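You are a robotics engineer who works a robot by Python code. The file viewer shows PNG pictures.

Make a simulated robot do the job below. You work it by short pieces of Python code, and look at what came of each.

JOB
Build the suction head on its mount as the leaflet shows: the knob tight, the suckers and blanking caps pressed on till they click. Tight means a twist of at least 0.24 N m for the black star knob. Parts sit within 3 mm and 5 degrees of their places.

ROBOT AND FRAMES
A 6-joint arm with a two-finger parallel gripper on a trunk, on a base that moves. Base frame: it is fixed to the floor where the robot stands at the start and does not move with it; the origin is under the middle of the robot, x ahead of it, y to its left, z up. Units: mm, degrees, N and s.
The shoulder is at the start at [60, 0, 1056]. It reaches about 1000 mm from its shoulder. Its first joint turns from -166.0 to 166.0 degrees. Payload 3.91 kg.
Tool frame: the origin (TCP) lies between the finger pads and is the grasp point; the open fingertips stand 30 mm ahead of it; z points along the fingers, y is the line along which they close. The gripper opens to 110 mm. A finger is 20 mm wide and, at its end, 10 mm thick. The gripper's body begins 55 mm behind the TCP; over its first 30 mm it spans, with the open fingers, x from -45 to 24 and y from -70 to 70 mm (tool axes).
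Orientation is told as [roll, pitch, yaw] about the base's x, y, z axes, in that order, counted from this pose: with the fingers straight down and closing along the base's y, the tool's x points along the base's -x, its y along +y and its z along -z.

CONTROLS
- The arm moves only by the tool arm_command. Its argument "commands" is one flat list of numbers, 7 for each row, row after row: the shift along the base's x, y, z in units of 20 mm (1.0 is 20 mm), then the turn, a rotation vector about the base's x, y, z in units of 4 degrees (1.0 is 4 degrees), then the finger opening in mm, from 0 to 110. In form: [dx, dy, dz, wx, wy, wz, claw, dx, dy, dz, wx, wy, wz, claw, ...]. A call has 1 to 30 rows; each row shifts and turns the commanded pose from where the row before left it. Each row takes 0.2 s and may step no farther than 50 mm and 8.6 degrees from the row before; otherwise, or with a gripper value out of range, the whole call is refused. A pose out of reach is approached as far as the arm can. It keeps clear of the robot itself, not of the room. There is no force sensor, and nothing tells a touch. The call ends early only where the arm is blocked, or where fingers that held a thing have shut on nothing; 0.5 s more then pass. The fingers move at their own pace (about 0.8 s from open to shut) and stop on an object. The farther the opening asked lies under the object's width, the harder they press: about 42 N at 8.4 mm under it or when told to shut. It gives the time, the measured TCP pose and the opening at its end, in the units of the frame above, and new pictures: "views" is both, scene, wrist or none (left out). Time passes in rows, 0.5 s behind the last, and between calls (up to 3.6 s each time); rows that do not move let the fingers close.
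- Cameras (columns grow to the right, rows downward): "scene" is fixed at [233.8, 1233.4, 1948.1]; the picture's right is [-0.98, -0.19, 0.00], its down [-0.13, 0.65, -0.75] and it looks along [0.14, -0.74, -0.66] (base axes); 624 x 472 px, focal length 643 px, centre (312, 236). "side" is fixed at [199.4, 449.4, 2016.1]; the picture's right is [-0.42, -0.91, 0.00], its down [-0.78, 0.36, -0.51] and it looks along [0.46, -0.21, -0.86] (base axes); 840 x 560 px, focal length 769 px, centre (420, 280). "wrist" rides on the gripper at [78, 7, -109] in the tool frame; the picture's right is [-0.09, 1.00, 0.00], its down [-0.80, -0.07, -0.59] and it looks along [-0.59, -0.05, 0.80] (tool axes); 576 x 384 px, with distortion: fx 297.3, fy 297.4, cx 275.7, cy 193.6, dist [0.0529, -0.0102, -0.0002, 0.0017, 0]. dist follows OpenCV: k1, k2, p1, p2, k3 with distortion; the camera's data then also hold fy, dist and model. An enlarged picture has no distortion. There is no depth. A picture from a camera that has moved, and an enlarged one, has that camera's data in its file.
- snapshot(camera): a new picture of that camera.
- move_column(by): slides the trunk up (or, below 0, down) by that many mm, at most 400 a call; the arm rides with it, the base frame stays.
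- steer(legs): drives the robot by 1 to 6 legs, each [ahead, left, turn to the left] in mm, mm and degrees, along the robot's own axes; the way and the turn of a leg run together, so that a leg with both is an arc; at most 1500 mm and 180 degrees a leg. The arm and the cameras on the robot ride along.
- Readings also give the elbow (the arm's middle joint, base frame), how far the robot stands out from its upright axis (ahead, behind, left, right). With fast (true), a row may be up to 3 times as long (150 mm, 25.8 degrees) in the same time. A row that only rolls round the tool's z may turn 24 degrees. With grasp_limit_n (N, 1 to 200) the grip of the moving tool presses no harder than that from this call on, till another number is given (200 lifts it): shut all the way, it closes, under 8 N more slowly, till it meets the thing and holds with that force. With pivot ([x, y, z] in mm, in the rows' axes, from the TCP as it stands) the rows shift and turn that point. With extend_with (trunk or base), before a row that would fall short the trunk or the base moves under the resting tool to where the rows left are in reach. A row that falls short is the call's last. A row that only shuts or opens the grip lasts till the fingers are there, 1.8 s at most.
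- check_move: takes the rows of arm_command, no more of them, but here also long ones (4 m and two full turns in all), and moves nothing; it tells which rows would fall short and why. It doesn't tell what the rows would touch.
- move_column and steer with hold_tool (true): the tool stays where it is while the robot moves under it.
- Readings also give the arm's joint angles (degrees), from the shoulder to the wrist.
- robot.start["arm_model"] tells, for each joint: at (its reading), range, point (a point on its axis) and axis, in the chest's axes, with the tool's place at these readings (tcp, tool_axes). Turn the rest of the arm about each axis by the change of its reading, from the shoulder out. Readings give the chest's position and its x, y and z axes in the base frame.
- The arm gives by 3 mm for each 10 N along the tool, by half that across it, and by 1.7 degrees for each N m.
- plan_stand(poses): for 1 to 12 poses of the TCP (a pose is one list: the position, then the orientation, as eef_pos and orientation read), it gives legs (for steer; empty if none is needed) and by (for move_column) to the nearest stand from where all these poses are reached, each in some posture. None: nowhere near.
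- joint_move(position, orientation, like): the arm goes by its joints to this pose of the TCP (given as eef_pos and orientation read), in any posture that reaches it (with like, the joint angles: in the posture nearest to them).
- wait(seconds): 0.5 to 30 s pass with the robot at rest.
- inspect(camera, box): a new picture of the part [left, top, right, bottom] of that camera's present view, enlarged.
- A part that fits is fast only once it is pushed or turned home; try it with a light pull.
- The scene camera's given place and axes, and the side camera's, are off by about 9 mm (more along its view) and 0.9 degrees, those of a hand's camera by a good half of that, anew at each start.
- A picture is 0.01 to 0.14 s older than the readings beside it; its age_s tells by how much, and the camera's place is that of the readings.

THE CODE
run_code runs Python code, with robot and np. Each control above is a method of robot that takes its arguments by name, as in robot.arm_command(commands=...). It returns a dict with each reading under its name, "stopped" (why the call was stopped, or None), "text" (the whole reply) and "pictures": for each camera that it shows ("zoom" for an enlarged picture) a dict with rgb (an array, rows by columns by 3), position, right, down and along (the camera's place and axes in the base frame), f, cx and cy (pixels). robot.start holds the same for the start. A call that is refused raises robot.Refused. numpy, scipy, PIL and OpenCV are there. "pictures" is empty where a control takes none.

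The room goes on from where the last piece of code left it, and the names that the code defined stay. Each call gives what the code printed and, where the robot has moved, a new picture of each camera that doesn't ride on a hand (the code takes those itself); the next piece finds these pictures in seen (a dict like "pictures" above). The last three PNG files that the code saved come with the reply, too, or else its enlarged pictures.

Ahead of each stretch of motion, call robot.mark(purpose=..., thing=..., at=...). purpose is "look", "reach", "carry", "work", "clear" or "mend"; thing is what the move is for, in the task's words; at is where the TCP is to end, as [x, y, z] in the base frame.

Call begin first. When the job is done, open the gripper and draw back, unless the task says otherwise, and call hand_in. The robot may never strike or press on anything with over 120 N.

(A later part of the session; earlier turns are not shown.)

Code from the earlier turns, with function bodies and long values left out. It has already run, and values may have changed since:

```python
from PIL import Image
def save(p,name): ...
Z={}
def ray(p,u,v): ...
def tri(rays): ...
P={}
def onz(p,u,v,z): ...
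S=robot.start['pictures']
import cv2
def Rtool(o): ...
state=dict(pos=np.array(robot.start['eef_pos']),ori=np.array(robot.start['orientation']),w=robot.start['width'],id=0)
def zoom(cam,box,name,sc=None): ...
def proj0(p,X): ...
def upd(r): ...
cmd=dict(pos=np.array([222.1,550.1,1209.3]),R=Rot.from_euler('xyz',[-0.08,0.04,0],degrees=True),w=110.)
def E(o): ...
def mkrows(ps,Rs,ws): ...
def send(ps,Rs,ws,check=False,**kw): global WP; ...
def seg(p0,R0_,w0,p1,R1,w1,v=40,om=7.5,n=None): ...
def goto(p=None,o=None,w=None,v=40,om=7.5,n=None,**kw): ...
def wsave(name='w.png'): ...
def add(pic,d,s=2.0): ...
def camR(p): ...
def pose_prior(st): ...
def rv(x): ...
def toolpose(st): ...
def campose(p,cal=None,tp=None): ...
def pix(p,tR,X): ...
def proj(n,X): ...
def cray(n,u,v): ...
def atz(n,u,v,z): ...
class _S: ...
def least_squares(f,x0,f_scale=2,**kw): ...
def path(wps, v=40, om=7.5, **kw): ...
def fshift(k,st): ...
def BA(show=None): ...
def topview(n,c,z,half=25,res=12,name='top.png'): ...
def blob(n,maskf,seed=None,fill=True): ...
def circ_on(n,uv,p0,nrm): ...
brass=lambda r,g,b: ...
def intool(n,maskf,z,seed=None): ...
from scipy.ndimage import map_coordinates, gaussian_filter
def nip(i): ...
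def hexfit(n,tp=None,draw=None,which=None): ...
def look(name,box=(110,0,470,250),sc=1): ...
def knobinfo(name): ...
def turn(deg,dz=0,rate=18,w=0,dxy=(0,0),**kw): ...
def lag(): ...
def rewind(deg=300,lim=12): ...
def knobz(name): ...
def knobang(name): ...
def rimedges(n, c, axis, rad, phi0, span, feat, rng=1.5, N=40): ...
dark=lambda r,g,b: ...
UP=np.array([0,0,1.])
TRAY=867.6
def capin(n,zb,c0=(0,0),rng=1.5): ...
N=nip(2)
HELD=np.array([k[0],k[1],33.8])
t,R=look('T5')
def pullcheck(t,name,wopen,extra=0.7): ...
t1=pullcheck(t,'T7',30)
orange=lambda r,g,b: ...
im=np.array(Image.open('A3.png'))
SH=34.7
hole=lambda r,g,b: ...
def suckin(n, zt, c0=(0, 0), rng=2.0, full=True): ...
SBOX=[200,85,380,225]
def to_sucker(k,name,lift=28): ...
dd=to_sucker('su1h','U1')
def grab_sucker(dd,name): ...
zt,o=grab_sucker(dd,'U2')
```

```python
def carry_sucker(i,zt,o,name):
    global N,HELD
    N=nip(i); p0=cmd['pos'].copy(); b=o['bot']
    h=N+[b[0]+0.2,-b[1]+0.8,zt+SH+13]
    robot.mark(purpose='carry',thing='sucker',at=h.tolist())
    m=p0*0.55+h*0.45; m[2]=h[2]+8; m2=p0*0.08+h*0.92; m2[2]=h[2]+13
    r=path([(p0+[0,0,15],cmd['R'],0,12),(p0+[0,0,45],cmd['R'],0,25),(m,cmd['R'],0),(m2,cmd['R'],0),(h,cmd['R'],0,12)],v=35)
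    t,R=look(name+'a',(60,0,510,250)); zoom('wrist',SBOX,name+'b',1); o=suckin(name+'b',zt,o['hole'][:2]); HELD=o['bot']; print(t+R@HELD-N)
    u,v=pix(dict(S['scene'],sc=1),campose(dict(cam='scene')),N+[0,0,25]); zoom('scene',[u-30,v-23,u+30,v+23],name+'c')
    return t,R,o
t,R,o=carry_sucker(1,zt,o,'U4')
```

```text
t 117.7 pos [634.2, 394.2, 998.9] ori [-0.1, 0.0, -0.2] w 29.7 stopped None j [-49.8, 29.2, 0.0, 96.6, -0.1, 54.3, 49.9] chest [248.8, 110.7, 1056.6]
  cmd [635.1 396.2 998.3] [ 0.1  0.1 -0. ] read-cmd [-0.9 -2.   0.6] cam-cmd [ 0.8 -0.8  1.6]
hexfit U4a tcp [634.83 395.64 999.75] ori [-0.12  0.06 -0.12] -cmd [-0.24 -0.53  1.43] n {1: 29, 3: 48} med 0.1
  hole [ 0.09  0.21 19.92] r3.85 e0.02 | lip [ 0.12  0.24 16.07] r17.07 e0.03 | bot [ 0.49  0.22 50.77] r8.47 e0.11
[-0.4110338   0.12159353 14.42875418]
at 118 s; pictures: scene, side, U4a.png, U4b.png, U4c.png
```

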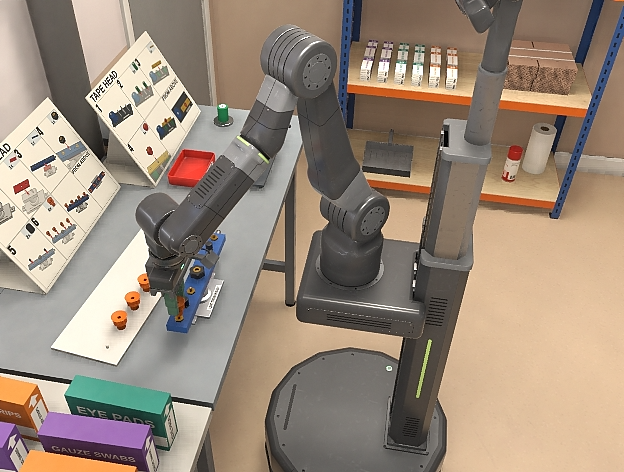

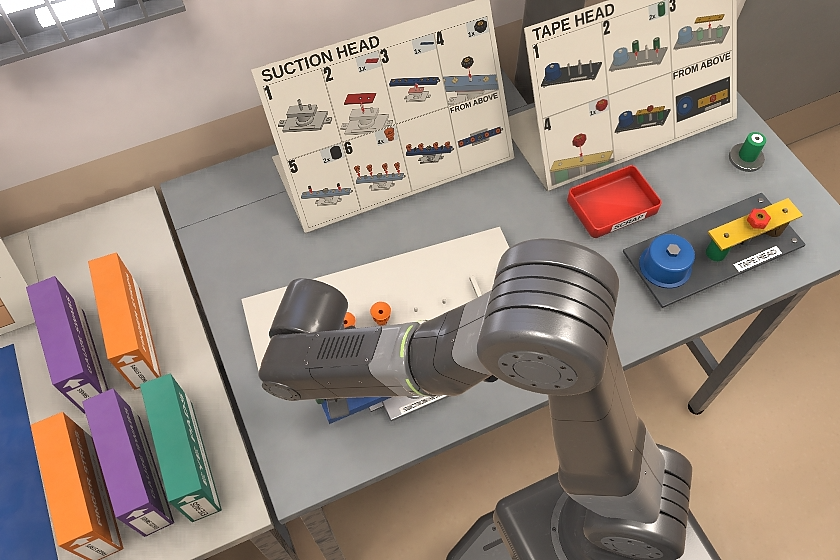

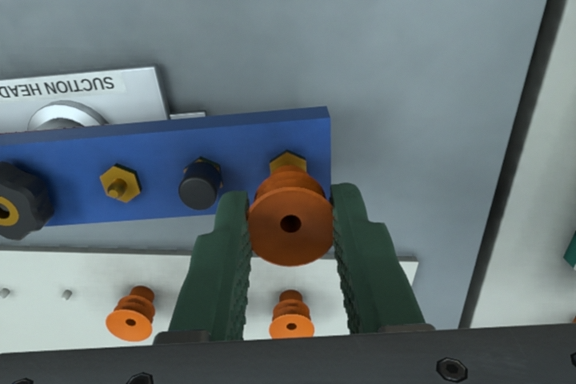

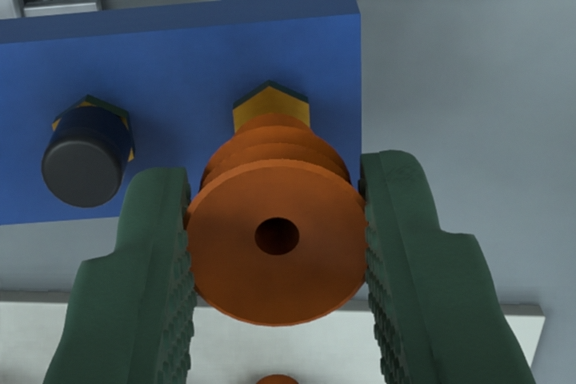

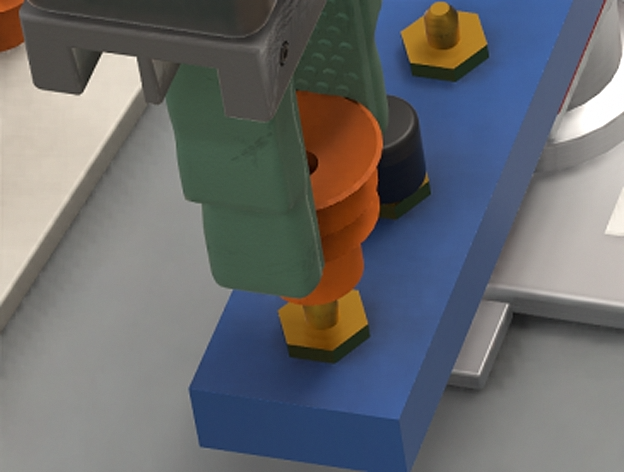

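```python
orange=lambda r,g,b:(r-g)/(r+g+b+20)
o=suckin('U4b',zt,o['hole'][:2]); HELD=o['bot']
def press_sucker(t,R,name,over=6.5):
    d=t+R@HELD-N; print('offset',d.round(2)); p0=cmd['pos']-[d[0]*.9,d[1]*.9,0]
    robot.mark(purpose='work',thing='sucker',at=(N+[0,0,HELD[2]]).tolist())
    r=path([(p0+[0,0,-3],cmd['R'],0,3.5),(p0+[0,0,-d[2]-over],cmd['R'],0,4)])
    return see_sucker(name)
def see_sucker(name):
    t,R=look(name+'a',(60,0,510,250)); zoom('wrist',SBOX,name+'b',1); o=suckin(name+'b',zt,HELD[:2]); print('bottom-seat',(t+R@HELD-N).round(2))
    u,v=pix(dict(S['scene'],sc=1),campose(dict(cam='scene')),N+[0,0,25]); zoom('scene',[u-30,v-23,u+30,v+23],name+'c')
    return t,R
FREE=[3,4,6]
t,R=press_sucker(t,R,'U5')
```

```text
hole [ 0.09  0.21 19.92] r3.85 e0.02 | lip [ 0.1   0.26 16.07] r17.14 e0.04 | bot [ 0.33  0.2  50.77] r9.27 e0.02
offset [-0.25  0.11 14.43]
t 119.2 pos [635.9, 395.4, 984.8] ori [0.0, -0.1, 0.0] w 29.7 stopped None j [-49.8, 30.7, 0.0, 97.4, -0.1, 51.8, 49.9] chest [248.0, 110.0, 1056.3]
  cmd [635.3 396.1 977.4] [ 0.1  0.1 -0. ] read-cmd [ 0.6 -0.7  7.4] cam-cmd [-0.   0.6  8.1]
hexfit U5a tcp [636.31 394.07 982.83] ori [-0.04  0.   -0.22] -cmd [ 1.02 -2.    5.44] n {3: 48} med 0.08
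  hole [ 0.08  0.21 19.92] r3.86 e0.02 | lip [-0.14  0.17 16.07] r16.62 e0.03 | bot [ 0.47  0.27 50.77] r9.79 e0.03
bottom-seat [ 1.28 -1.39 -2.49]
at 119 s; pictures: scene, side, U5a.png, U5b.png, U5c.png
```

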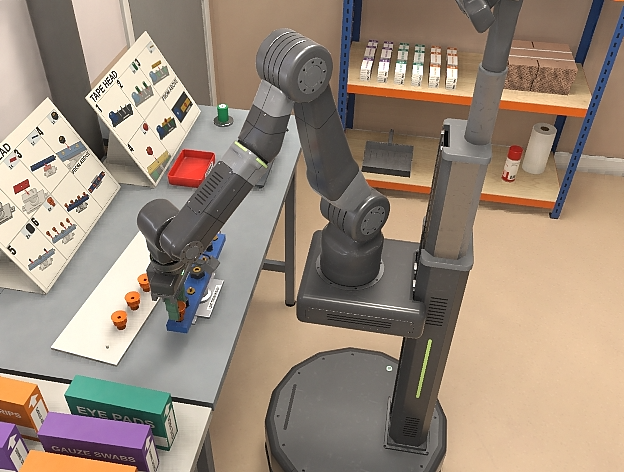

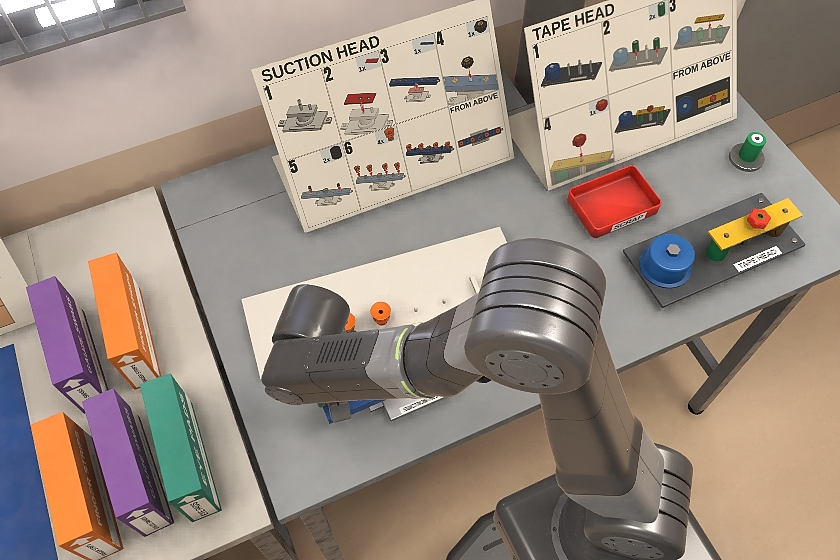

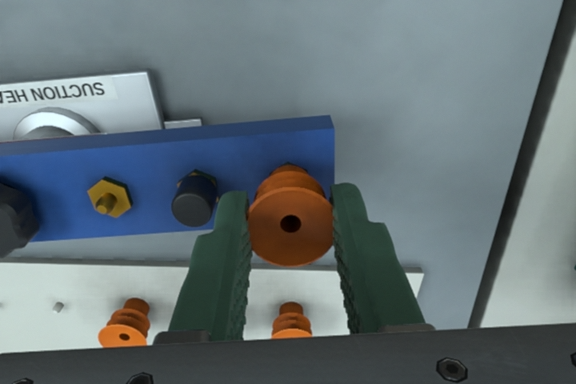

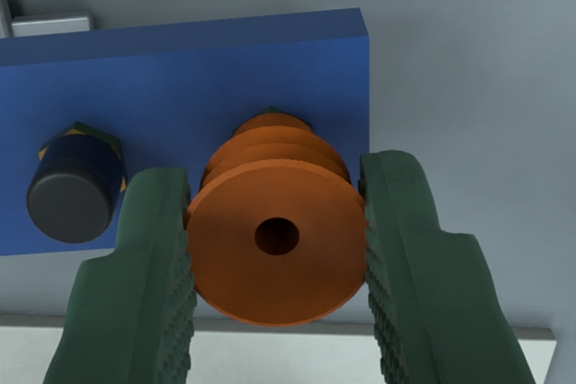

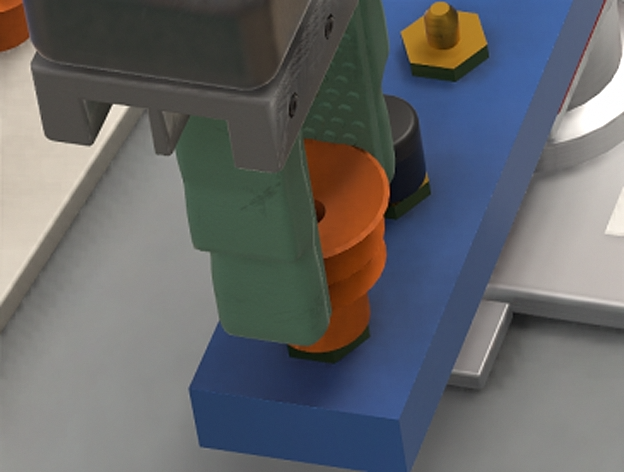

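```python
def scene_dz(a,b):
    A=Z[a]['rgb'].astype('f4');B=Z[b]['rgb'].astype('f4')
    f=lambda I:gaussian_filter(np.clip(((I[...,0]-I[...,1])/(I.sum(2)+20)-0.2)/0.08,0,1),1.5).astype('f4')
    c=proj(a,N+[0,0,22]); ys,xs=np.mgrid[:A.shape[0],:A.shape[1]]; m=((abs(xs-c[0])<100)&(abs(ys-c[1])<150)).astype('uint8')
    e=proj(a,N+[0,0,21])-proj(a,N+[0,0,20])
    g=pose_prior(Z[b]['state'])[0][2]-pose_prior(Z[a]['state'])[0][2]
    Wm=np.array([[1,0,e[0]*g],[0,1,e[1]*g]],'f4')
    cc,Wm=cv2.findTransformECC(f(A),f(B),Wm,cv2.MOTION_TRANSLATION,(3,200,1e-6),m,5)
    dz=Wm[1,2]/e[1]; print('  scene shift px',Wm[:,2].round(2),'dz',round(dz,2),'cc',round(cc,3)); return dz
scene_dz('U4c','U5c')
def pull_sucker(prev,name):
    z0=N[2]+HELD[2]
    r=goto([cmd['pos'][0],cmd['pos'][1],z0+0.5],n=3)
    see_sucker(name); dz=scene_dz(prev+'c',name+'c')
    if abs(dz)<0.2:
        robot.mark(purpose='clear',thing='sucker',at=(N+[0,0,80]).tolist())
        r=goto(w=46,n=1)
        u,v=pix(dict(S['scene'],sc=1),campose(dict(cam='scene')),N+[0,0,25]); zoom('scene',[u-30,v-23,u+30,v+23],name+'d')
        A,B=[cv2.cvtColor(Z[name+k]['rgb'].astype('uint8'),cv2.COLOR_RGB2GRAY).astype('f4') for k in 'cd']
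        t,R=pose_prior(Z[name+'c']['state'])[:2]; c=proj(name+'c',t+R@[20,62,-62]); ys,xs=np.mgrid[:A.shape[0],:A.shape[1]]; m=((abs(xs-c[0])<28)&(abs(ys-c[1])<35)).astype('uint8')
        try:
            cc,Wm=cv2.findTransformECC(A,B,np.array([[1,0,0],[0,1,-4]],'f4'),cv2.MOTION_TRANSLATION,(3,200,1e-6),m,5); print('  hand spring-back mm',round(-Wm[1,2]/3.5,2),round(cc,2))
        except Exception as e: print('ecc failed')
    return dz
pull_sucker('U5','U6')
```

```text
scene shift px [ 6.91 47.45] dz -14.1 cc 0.996
t 120.0 pos [635.9, 395.4, 984.8] ori [-0.1, 0.0, -0.1] w 29.7 stopped None j [-49.8, 30.5, 0.0, 97.5, -0.1, 52.0, 49.9] chest [249.4, 111.3, 1056.9]
  cmd [635.3 396.1 985.8] [ 0.1  0.1 -0. ] read-cmd [ 0.6 -0.7 -1. ] cam-cmd [-0.   0.5 -0.3]
hexfit U6a tcp [636.42 394.1  982.75] ori [-0.11  0.08 -0.23] -cmd [ 1.13 -1.97 -3.07] n {3: 48} med 0.08
  hole [ 0.09  0.21 19.92] r3.85 e0.02 | lip [-0.13  0.17 16.07] r16.60 e0.02 | bot [ 0.49  0.29 50.77] r9.78 e0.02
bottom-seat [ 1.32 -1.42 -2.57]
  scene shift px [-0.21 -0.01] dz 0.0 cc 1.0
t 120.8 pos [635.3, 394.1, 985.7] ori [-0.1, 0.0, 0.0] w 45.6 stopped None j [-49.8, 30.4, 0.0, 97.4, -0.1, 52.2, 49.9] chest [249.1, 111.2, 1057.3]
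  cmd [635.3 396.1 985.8] [ 0.1  0.1 -0. ] read-cmd [ 0.  -2.  -0.1] cam-cmd [-0.2 -0.7  0.1]
  hand spring-back mm 6.11 0.28
at 121 s; pictures: scene, side, U6b.png, U6c.png, U6d.png
```

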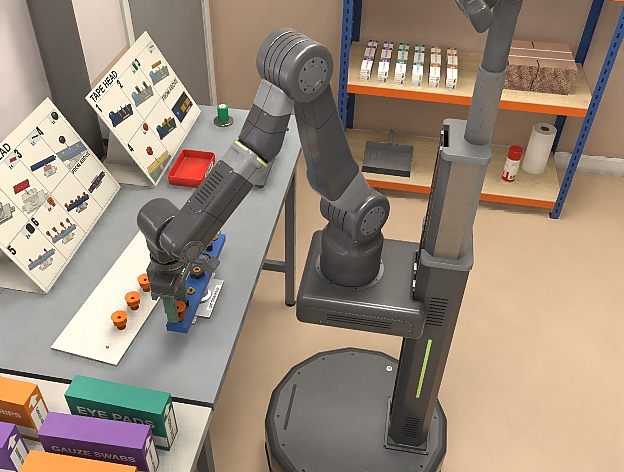

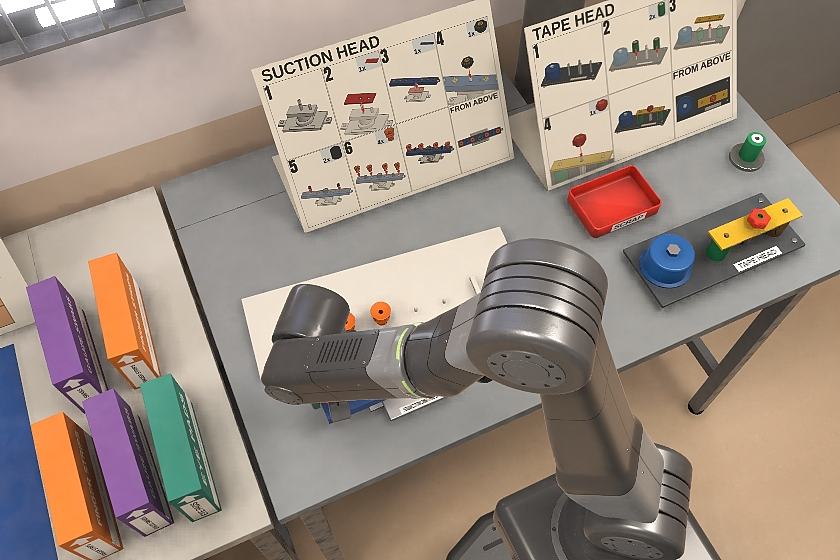

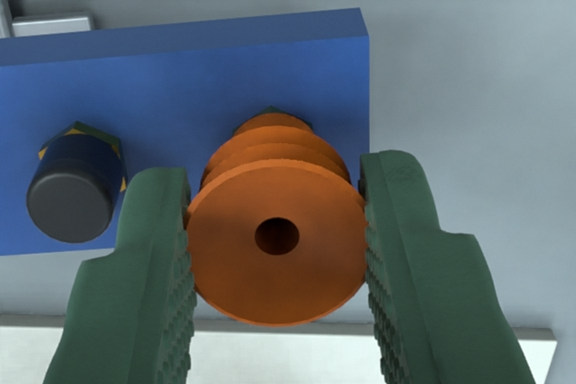

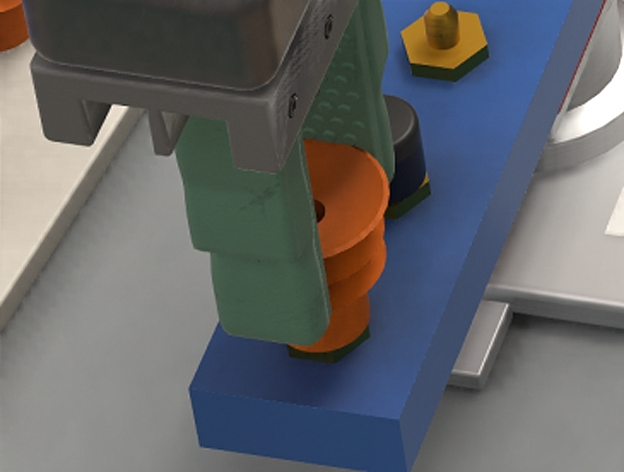

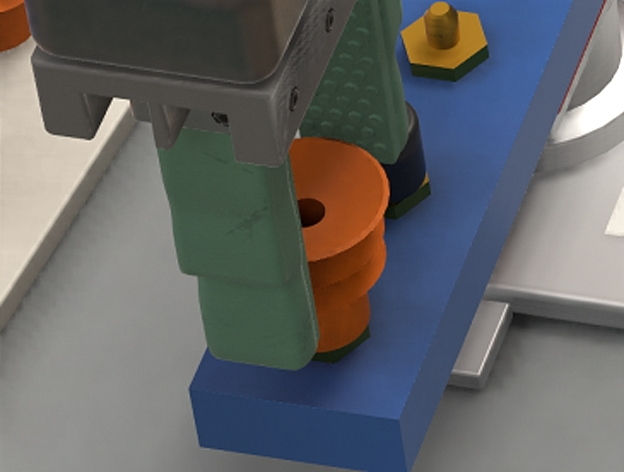

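```python
dd=to_sucker('su2h','V1',lift=24)
u,v=pix(dict(S['scene'],sc=1),campose(dict(cam='scene')),nip(1)+[0,-15,18]); zoom('scene',[u-24,v-18,u+24,v+18],'V0')
def height_check(n,i):
    c=nip(i)+[0,0,SH-3.85]; c_,r_,e=circ_on(n,rimedges(n,c,UP,3.8,0,175,hole,2),c,UP); o=campose(Z[n])[0]; d=c_-o
    l=((c-o)[:2]@d[:2])/(d[:2]@d[:2]); print('sucker',i,n,'off its seat',(o+l*d-c).round(2),round(r_,2),round(e,2))
height_check('V0',1)
if np.linalg.norm(dd[:2])<3:
    zt,o=grab_sucker(dd,'V2')
```

```text
t 123.0 pos [776.2, 388.0, 943.0] ori [-0.2, 0.0, -0.1] w 48.6 stopped None j [-37.6, 45.4, 0.0, 79.0, -0.1, 55.6, 37.8] chest [249.7, 111.2, 1057.2]
  cmd [775.6 389.4 942.3] [ 0.1  0.1 -0. ] read-cmd [ 0.6 -1.4  0.7] cam-cmd [ 1.4 -1.1  1.2]
  hole [ 0.83  0.61 44.61] r3.83 e0.03 | lip [ 0.84  0.62 40.76] r16.84 e0.04 | bot [ 0.77  0.66 75.46] r9.64 e0.04
[775.66856084 388.55483755 898.44865356] [775.5637806  388.77561569 898.3457664 ]
sucker 1 V0 off its seat [0.28 0.13 0.35] 3.86 0.02
t 124.8 pos [773.8, 387.7, 917.7] ori [-0.1, 0.3, 0.0] w 43.7 stopped None j [-37.6, 47.5, 0.0, 80.1, 0.2, 52.5, 37.6] chest [249.8, 111.3, 1057.2]
  cmd [774.7 389.6 917.5] [ 0.1  0.1 -0. ] read-cmd [-0.9 -1.9  0.2] cam-cmd [ 0.8 -2.6  0.7]
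t 125.9 pos [774.2, 387.1, 918.3] ori [0.0, -0.2, 0.0] w 30.0 stopped None j [-37.8, 47.4, 0.0, 80.4, -0.1, 52.0, 37.9] chest [249.8, 111.3, 1057.2]
  cmd [774.7 389.6 917.5] [ 0.1  0.1 -0. ] read-cmd [-0.5 -2.5  0.8] cam-cmd [ 1.5 -0.7 -0.3]
  hole [-0.75  0.2  19.51] r3.84 e0.03 | lip [-0.72  0.21 15.66] r16.77 e0.03 | bot [-0.95  0.07 50.36] r9.43 e0.02
at 126 s; pictures: scene, side, V1.png, V0.png, V2.png
```

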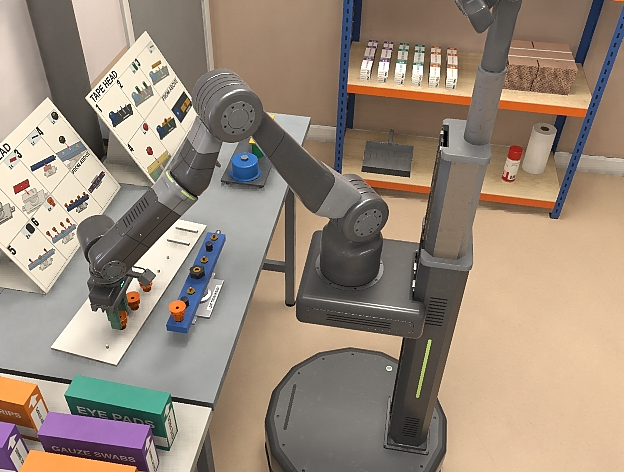

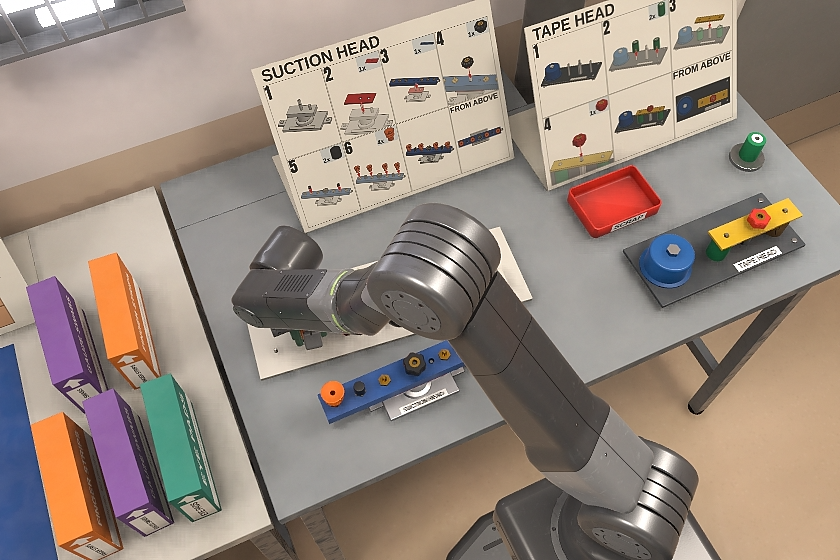

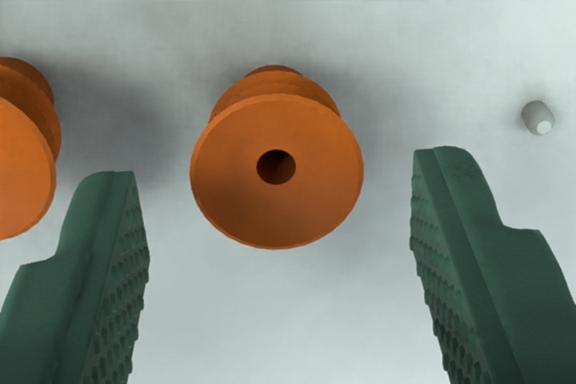

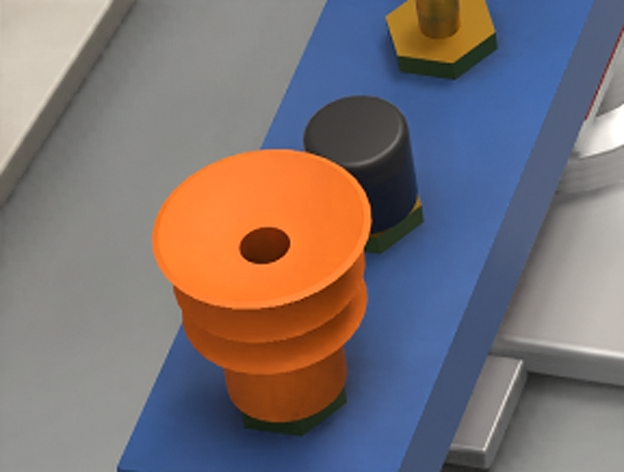

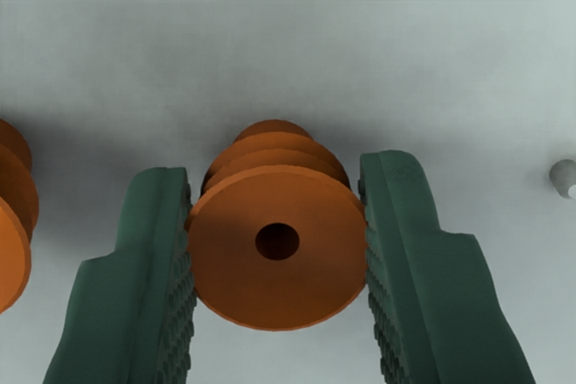

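```python
FREE=[3,4,6]
t,R,o=carry_sucker(3,zt,o,'V4')
```

```text
t 128.9 pos [634.2, 315.1, 999.8] ori [0.1, 0.1, 0.0] w 30.0 stopped None j [-42.0, 24.1, 0.0, 104.6, 0.1, 51.3, 41.9] chest [249.1, 110.9, 1057.2]
  cmd [634.  316.4 997.9] [ 0.1  0.1 -0. ] read-cmd [ 0.2 -1.3  1.9] cam-cmd [ 0.8 -0.2  2.4]
hexfit V4a tcp [633.71 315.41 999.9 ] ori [ 0.01  0.16 -0.03] -cmd [-0.32 -0.95  1.99] n {3: 29, 4: 47} med 0.09
  hole [-0.74  0.2  19.51] r3.83 e0.02 | lip [-0.71  0.17 15.66] r16.63 e0.03 | bot [-0.78  0.08 50.36] r9.21 e0.03
[-0.43154526 -0.13453414 14.98656856]
at 129 s; pictures: scene, side, V4a.png, V4b.png, V4c.png
```

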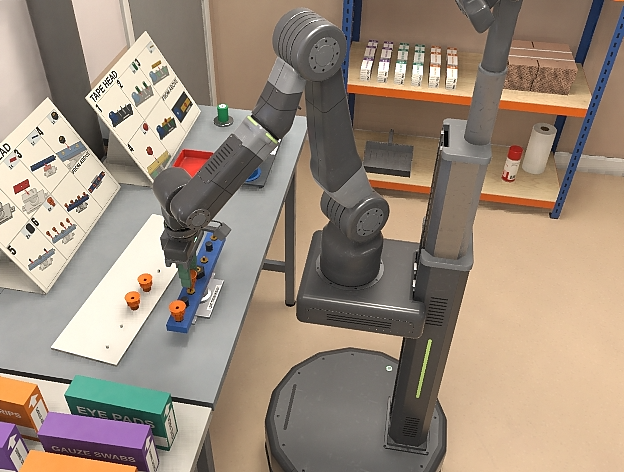

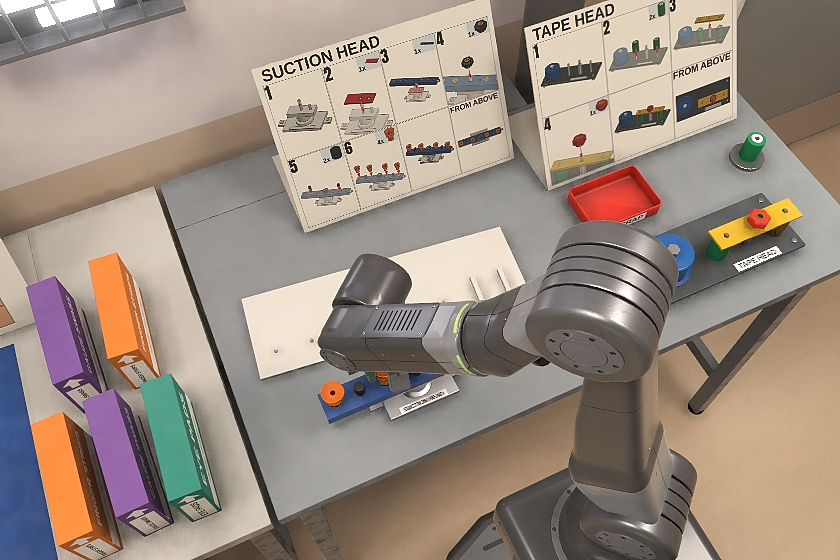

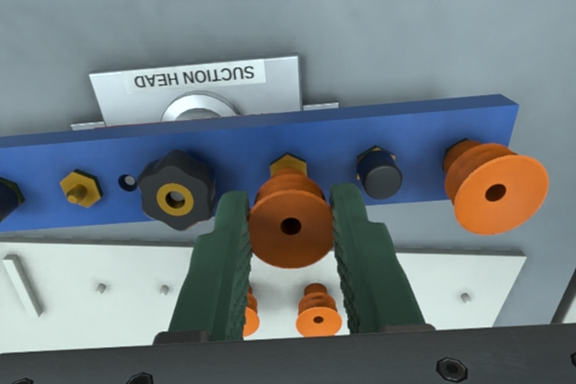

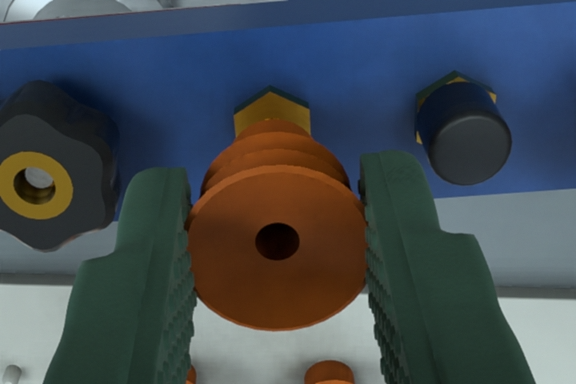

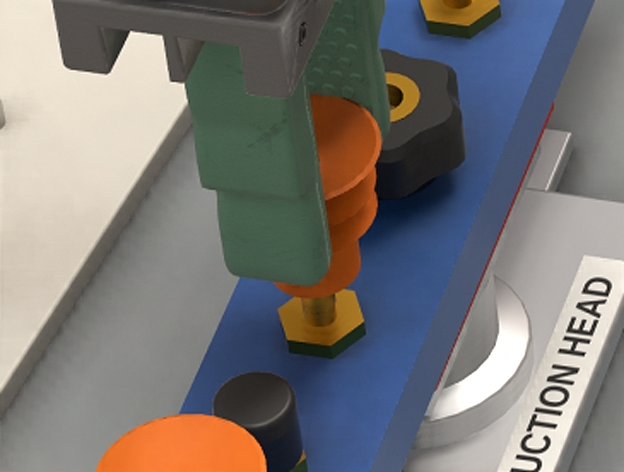

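```python
def scz(name):
    u,v=pix(dict(S['scene'],sc=1),campose(dict(cam='scene')),N+[0,0,25]); zoom('scene',[u-30,v-23,u+30,v+23],name)
def see_sucker(name):
    t,R=pose_prior(state)[:2]; zoom('wrist',SBOX,name+'b',1); o=suckin(name+'b',zt,HELD[:2]); print('bottom-seat by readings',(t+R@HELD-N).round(2)); scz(name+'c')
    return t,R
def pull_sucker(prev,name):
    r=goto([cmd['pos'][0],cmd['pos'][1],N[2]+HELD[2]+0.4],n=3)
    see_sucker(name); dz=scene_dz(prev+'c',name+'c')
    if abs(dz)<0.15:
        robot.mark(purpose='clear',thing='sucker',at=(N+[0,0,76]).tolist())
        r=goto(w=46,n=1); scz(name+'d')
    return dz
t,R=press_sucker(t,R,'V5')
if (t+R@HELD-N)[2]<1.2: pull_sucker('V5','V6')
```

```text
offset [-0.43 -0.13 14.99]
t 130.5 pos [633.7, 315.4, 985.0] ori [0.1, -0.2, 0.1] w 30.0 stopped None j [-42.0, 25.8, 0.0, 105.5, 0.1, 48.6, 41.9] chest [247.6, 109.9, 1056.4]
  cmd [634.4 316.5 976.4] [ 0.1  0.1 -0. ] read-cmd [-0.7 -1.1  8.6] cam-cmd [ 0.3 -1.5  9.7]
  hole [-0.73  0.19 19.51] r3.82 e0.02 | lip [-0.63  0.22 15.66] r17.04 e0.04 | bot [-0.48  0.15 50.36] r9.76 e0.02
bottom-seat by readings [ 0.09 -0.23  0.56]
t 131.4 pos [633.7, 315.4, 985.0] ori [0.1, -0.1, 0.1] w 30.0 stopped None j [-42.0, 25.6, 0.0, 105.6, 0.0, 48.7, 42.0] chest [248.5, 110.8, 1055.0]
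  cmd [634.4 316.5 985.3] [ 0.1  0.1 -0. ] read-cmd [-0.7 -1.1 -0.3] cam-cmd [ 0.3 -1.4  0.8]
  hole [-0.72  0.2  19.51] r3.83 e0.02 | lip [-0.62  0.21 15.66] r17.05 e0.04 | bot [-0.46  0.16 50.36] r9.72 e0.03
bottom-seat by readings [ 0.05 -0.22  0.56]
  scene shift px [-0.15 -0.01] dz 0.0 cc 1.0
t 132.3 pos [632.8, 316.4, 987.2] ori [0.0, -0.1, 0.1] w 45.4 stopped None j [-42.0, 25.5, 0.0, 105.4, 0.1, 49.0, 42.0] chest [248.1, 110.9, 1055.4]
  cmd [634.4 316.5 985.3] [ 0.1  0.1 -0. ] read-cmd [-1.6 -0.1  1.9] cam-cmd [0.6 1.  1.1]
at 132 s; pictures: scene, side, V6b.png, V6c.png, V6d.png
```

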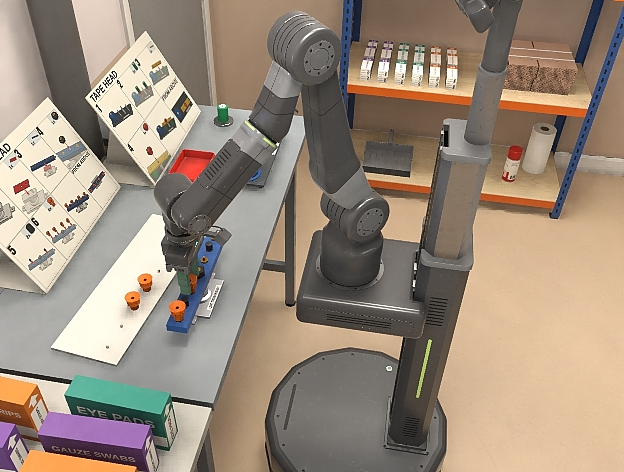

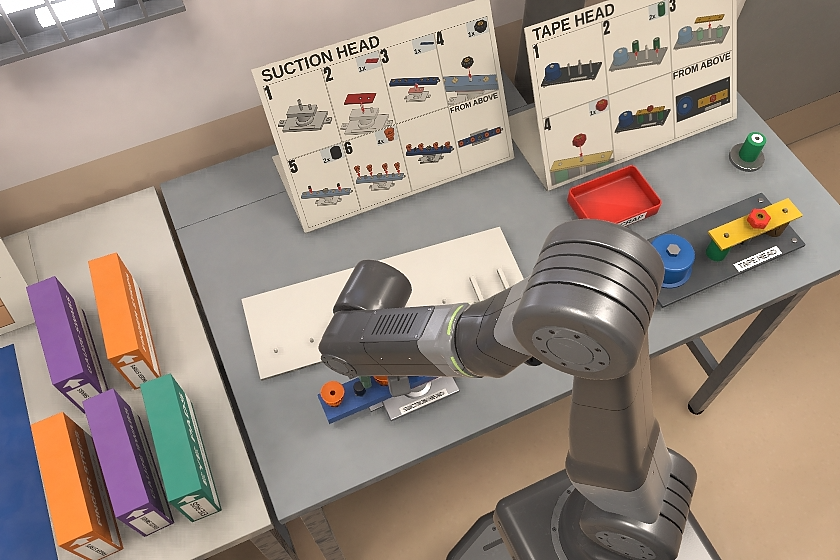

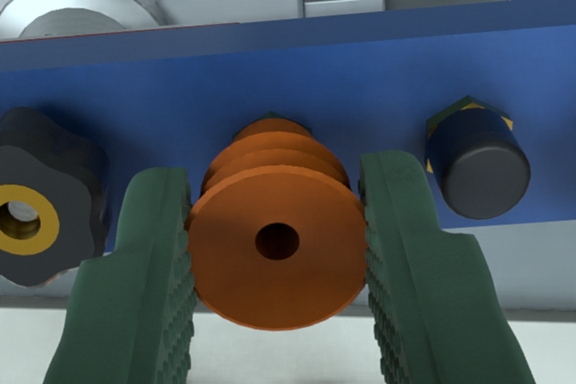

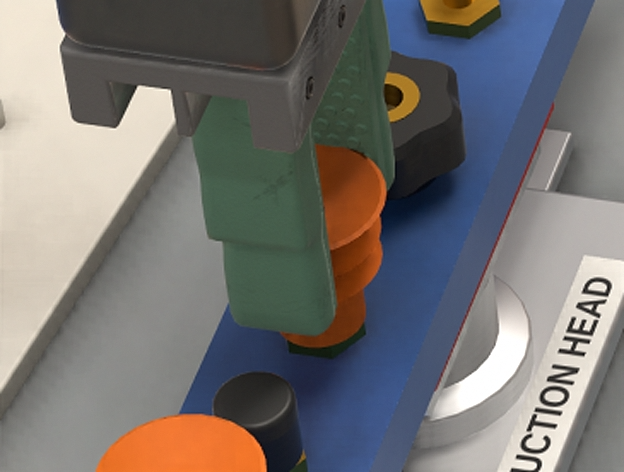

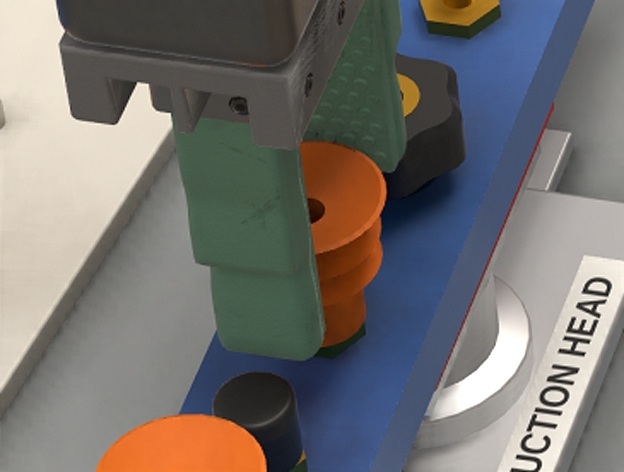

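```python
dd=to_sucker('su3h','X1',lift=24)
u,v=pix(dict(S['scene'],sc=1),campose(dict(cam='scene')),nip(3)+[0,-15,18]); zoom('scene',[u-24,v-18,u+24,v+18],'X0')
height_check('X0',3)
if np.linalg.norm(dd[:2])<3:
    zt,o=grab_sucker(dd,'X2')
```

```text
t 134.6 pos [768.3, 329.4, 942.6] ori [0.0, 0.1, 0.1] w 48.6 stopped None j [-32.8, 42.1, 0.0, 85.8, 0.0, 52.1, 32.7] chest [248.8, 111.0, 1055.3]
  cmd [768.5 329.6 942.3] [ 0.1  0.1 -0. ] read-cmd [-0.2 -0.2  0.3] cam-cmd [ 1.  -0.8  0.3]
  hole [-0.32  0.14 44.28] r3.84 e0.03 | lip [-0.27  0.14 40.43] r16.85 e0.03 | bot [-0.41  0.1  75.13] r9.51 e0.03
[769.09546556 329.18392514 898.44929001] [768.54857952 329.01823374 898.34938756]
sucker 3 X0 off its seat [0.23 0.1  0.25] 3.85 0.04
t 135.7 pos [768.8, 328.5, 919.4] ori [-0.1, 0.2, 0.1] w 43.6 stopped None j [-32.7, 44.4, 0.0, 86.5, 0.0, 49.3, 32.7] chest [248.9, 111.1, 1055.3]
  cmd [768.8 329.5 917.9] [ 0.1  0.1 -0. ] read-cmd [ 0.  -1.   1.5] cam-cmd [ 0.2 -1.8  1.1]
t 136.7 pos [767.8, 327.8, 918.4] ori [-0.1, -0.2, 0.1] w 29.6 stopped None j [-32.9, 44.3, 0.0, 86.9, -0.3, 48.6, 33.0] chest [248.8, 111.1, 1055.3]
  cmd [768.8 329.5 917.9] [ 0.1  0.1 -0. ] read-cmd [-1.  -1.7  0.5] cam-cmd [-1.  -1.4 -0.2]
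  hole [-0.2   0.28 20.14] r3.86 e0.02 | lip [-0.22  0.35 16.29] r16.87 e0.03 | bot [-0.23  0.57 50.99] r9.48 e0.03
at 137 s; pictures: scene, side, X1.png, X0.png, X2.png
```

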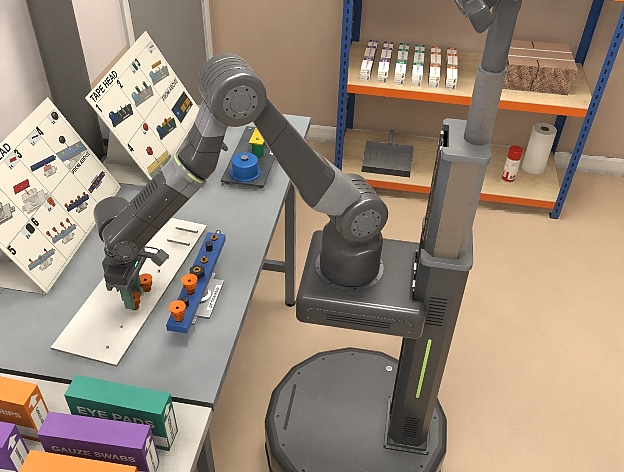

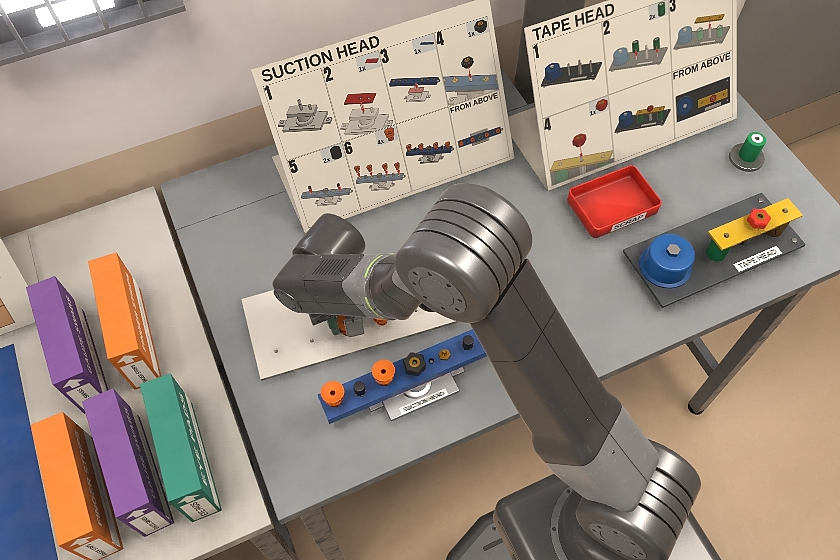

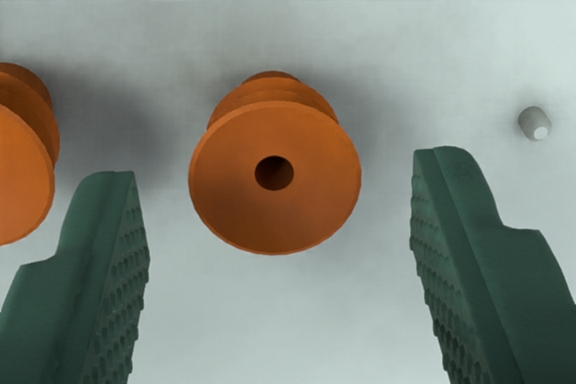

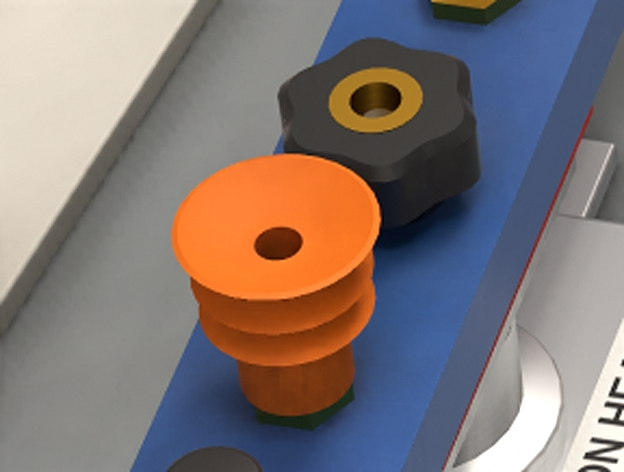

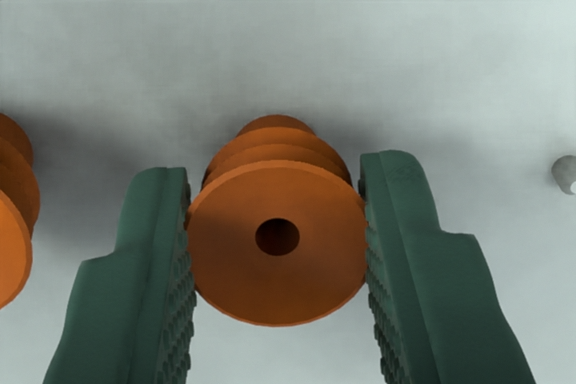

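```python
FREE=[4,6]
t,R,o=carry_sucker(4,zt,o,'X4')
```

```text
t 140.1 pos [633.5, 215.0, 999.1] ori [-0.1, 0.1, 0.0] w 29.6 stopped None j [-28.9, 19.5, 0.0, 111.3, 0.0, 49.3, 28.9] chest [248.0, 110.5, 1055.3]
  cmd [634.9 215.9 998.5] [ 0.1  0.1 -0. ] read-cmd [-1.4 -0.9  0.6] cam-cmd [-0.7 -1.8  1.1]
hexfit X4a tcp [633.77 214.6  999.98] ori [-0.1   0.16 -0.03] -cmd [-1.09 -1.27  1.44] n {4: 28, 6: 48} med 0.1
  hole [-0.22  0.28 20.14] r3.86 e0.02 | lip [-0.19  0.35 16.29] r16.73 e0.03 | bot [-0.05  0.59 50.99] r9.25 e0.03
[-1.20716959 -0.53923041 14.43472568]
at 140 s; pictures: scene, side, X4a.png, X4b.png, X4c.png
```

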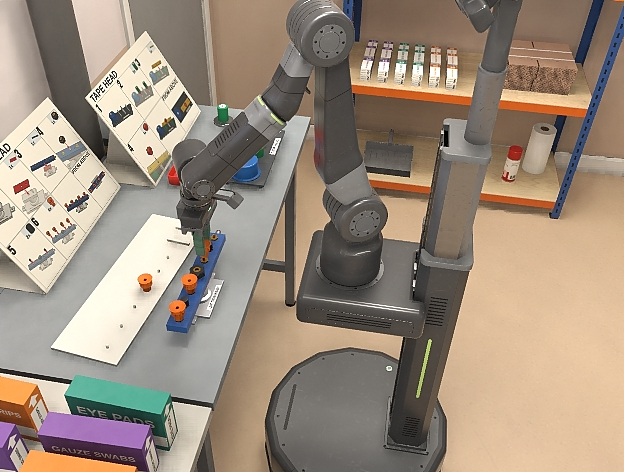

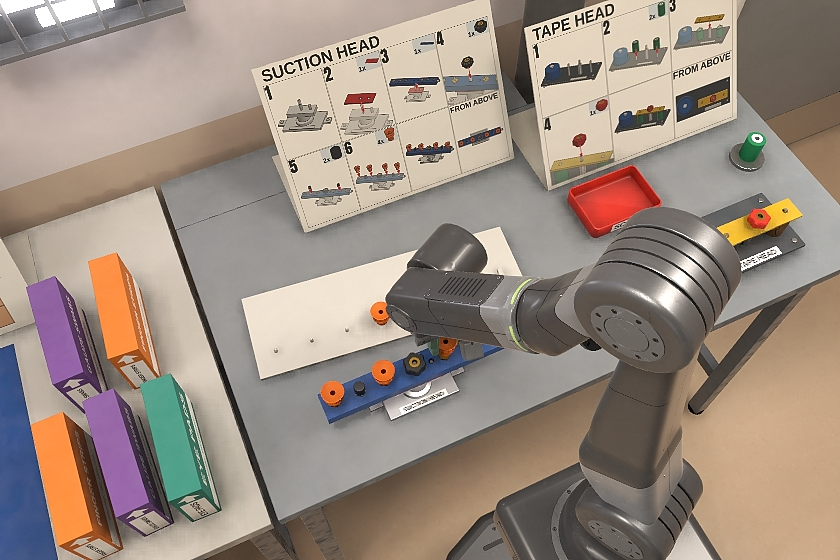

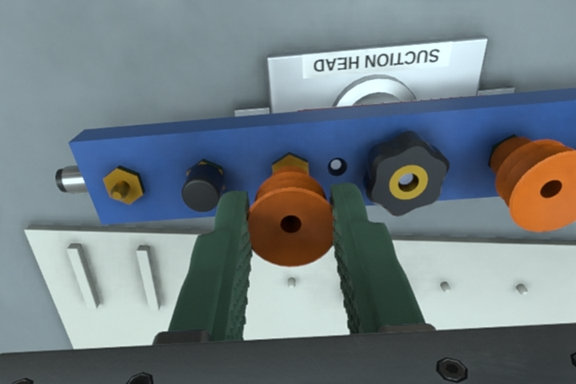

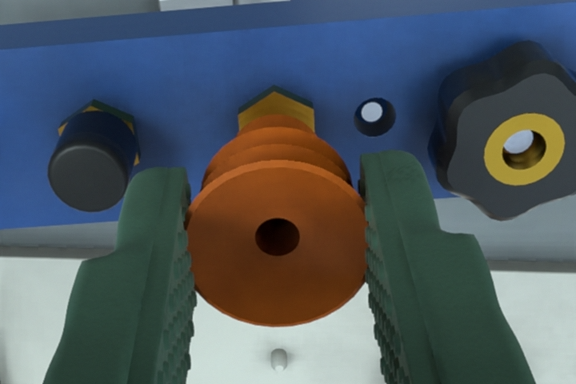

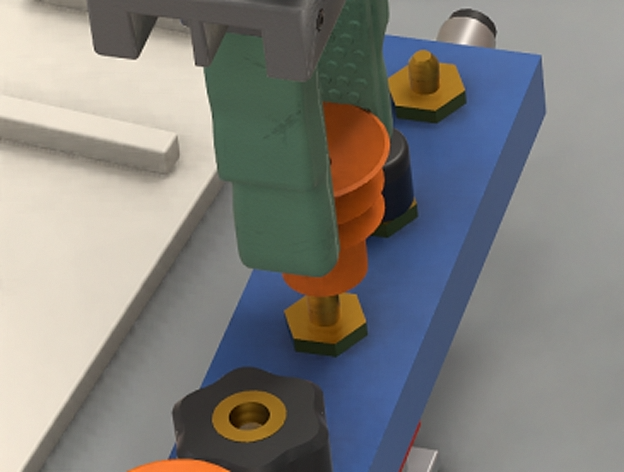

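```python
HELD[0]-=0.15
t,R=press_sucker(t,R,'X5')
if (t+R@HELD-N)[2]<1.2: pull_sucker('X5','X6')
```

```text
offset [-1.06 -0.54 14.43]
t 141.7 pos [635.2, 215.2, 985.1] ori [-0.5, 0.1, 0.1] w 29.6 stopped None j [-29.1, 21.7, 0.0, 111.9, -0.5, 46.7, 29.4] chest [247.2, 110.0, 1056.1]
  cmd [635.8 216.3 977.6] [ 0.1  0.1 -0. ] read-cmd [-0.6 -1.1  7.5] cam-cmd [ 0.2 -0.9  7.8]
  hole [-0.22  0.26 20.14] r3.86 e0.02 | lip [-0.2   0.31 16.29] r16.75 e0.03 | bot [ 0.03  0.55 50.99] r9.93 e0.03
bottom-seat by readings [ 0.71 -0.16 -0.33]
t 142.5 pos [635.2, 215.2, 985.2] ori [-0.5, 0.2, 0.1] w 29.6 stopped None j [-29.1, 21.5, 0.0, 112.0, -0.5, 46.9, 29.4] chest [248.4, 110.9, 1056.6]
  cmd [635.8 216.3 985.9] [ 0.1  0.1 -0. ] read-cmd [-0.6 -1.1 -0.7] cam-cmd [ 0.1 -0.9 -0.6]
  hole [-0.22  0.27 20.14] r3.86 e0.02 | lip [-0.2   0.31 16.29] r16.75 e0.03 | bot [ 0.03  0.54 50.99] r9.99 e0.03
bottom-seat by readings [ 0.62 -0.15 -0.33]
  scene shift px [-0.08 -0.03] dz 0.01 cc 1.0
t 143.3 pos [636.7, 215.1, 986.1] ori [0.0, -0.2, 0.1] w 45.7 stopped None j [-28.9, 21.1, 0.0, 112.1, -0.1, 46.6, 29.0] chest [248.4, 110.9, 1057.0]
  cmd [635.8 216.3 985.9] [ 0.1  0.1 -0. ] read-cmd [ 0.9 -1.2  0.2] cam-cmd [ 0.4 -0.7  0.9]
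at 143 s; pictures: scene, side, X6b.png, X6c.png, X6d.png
```

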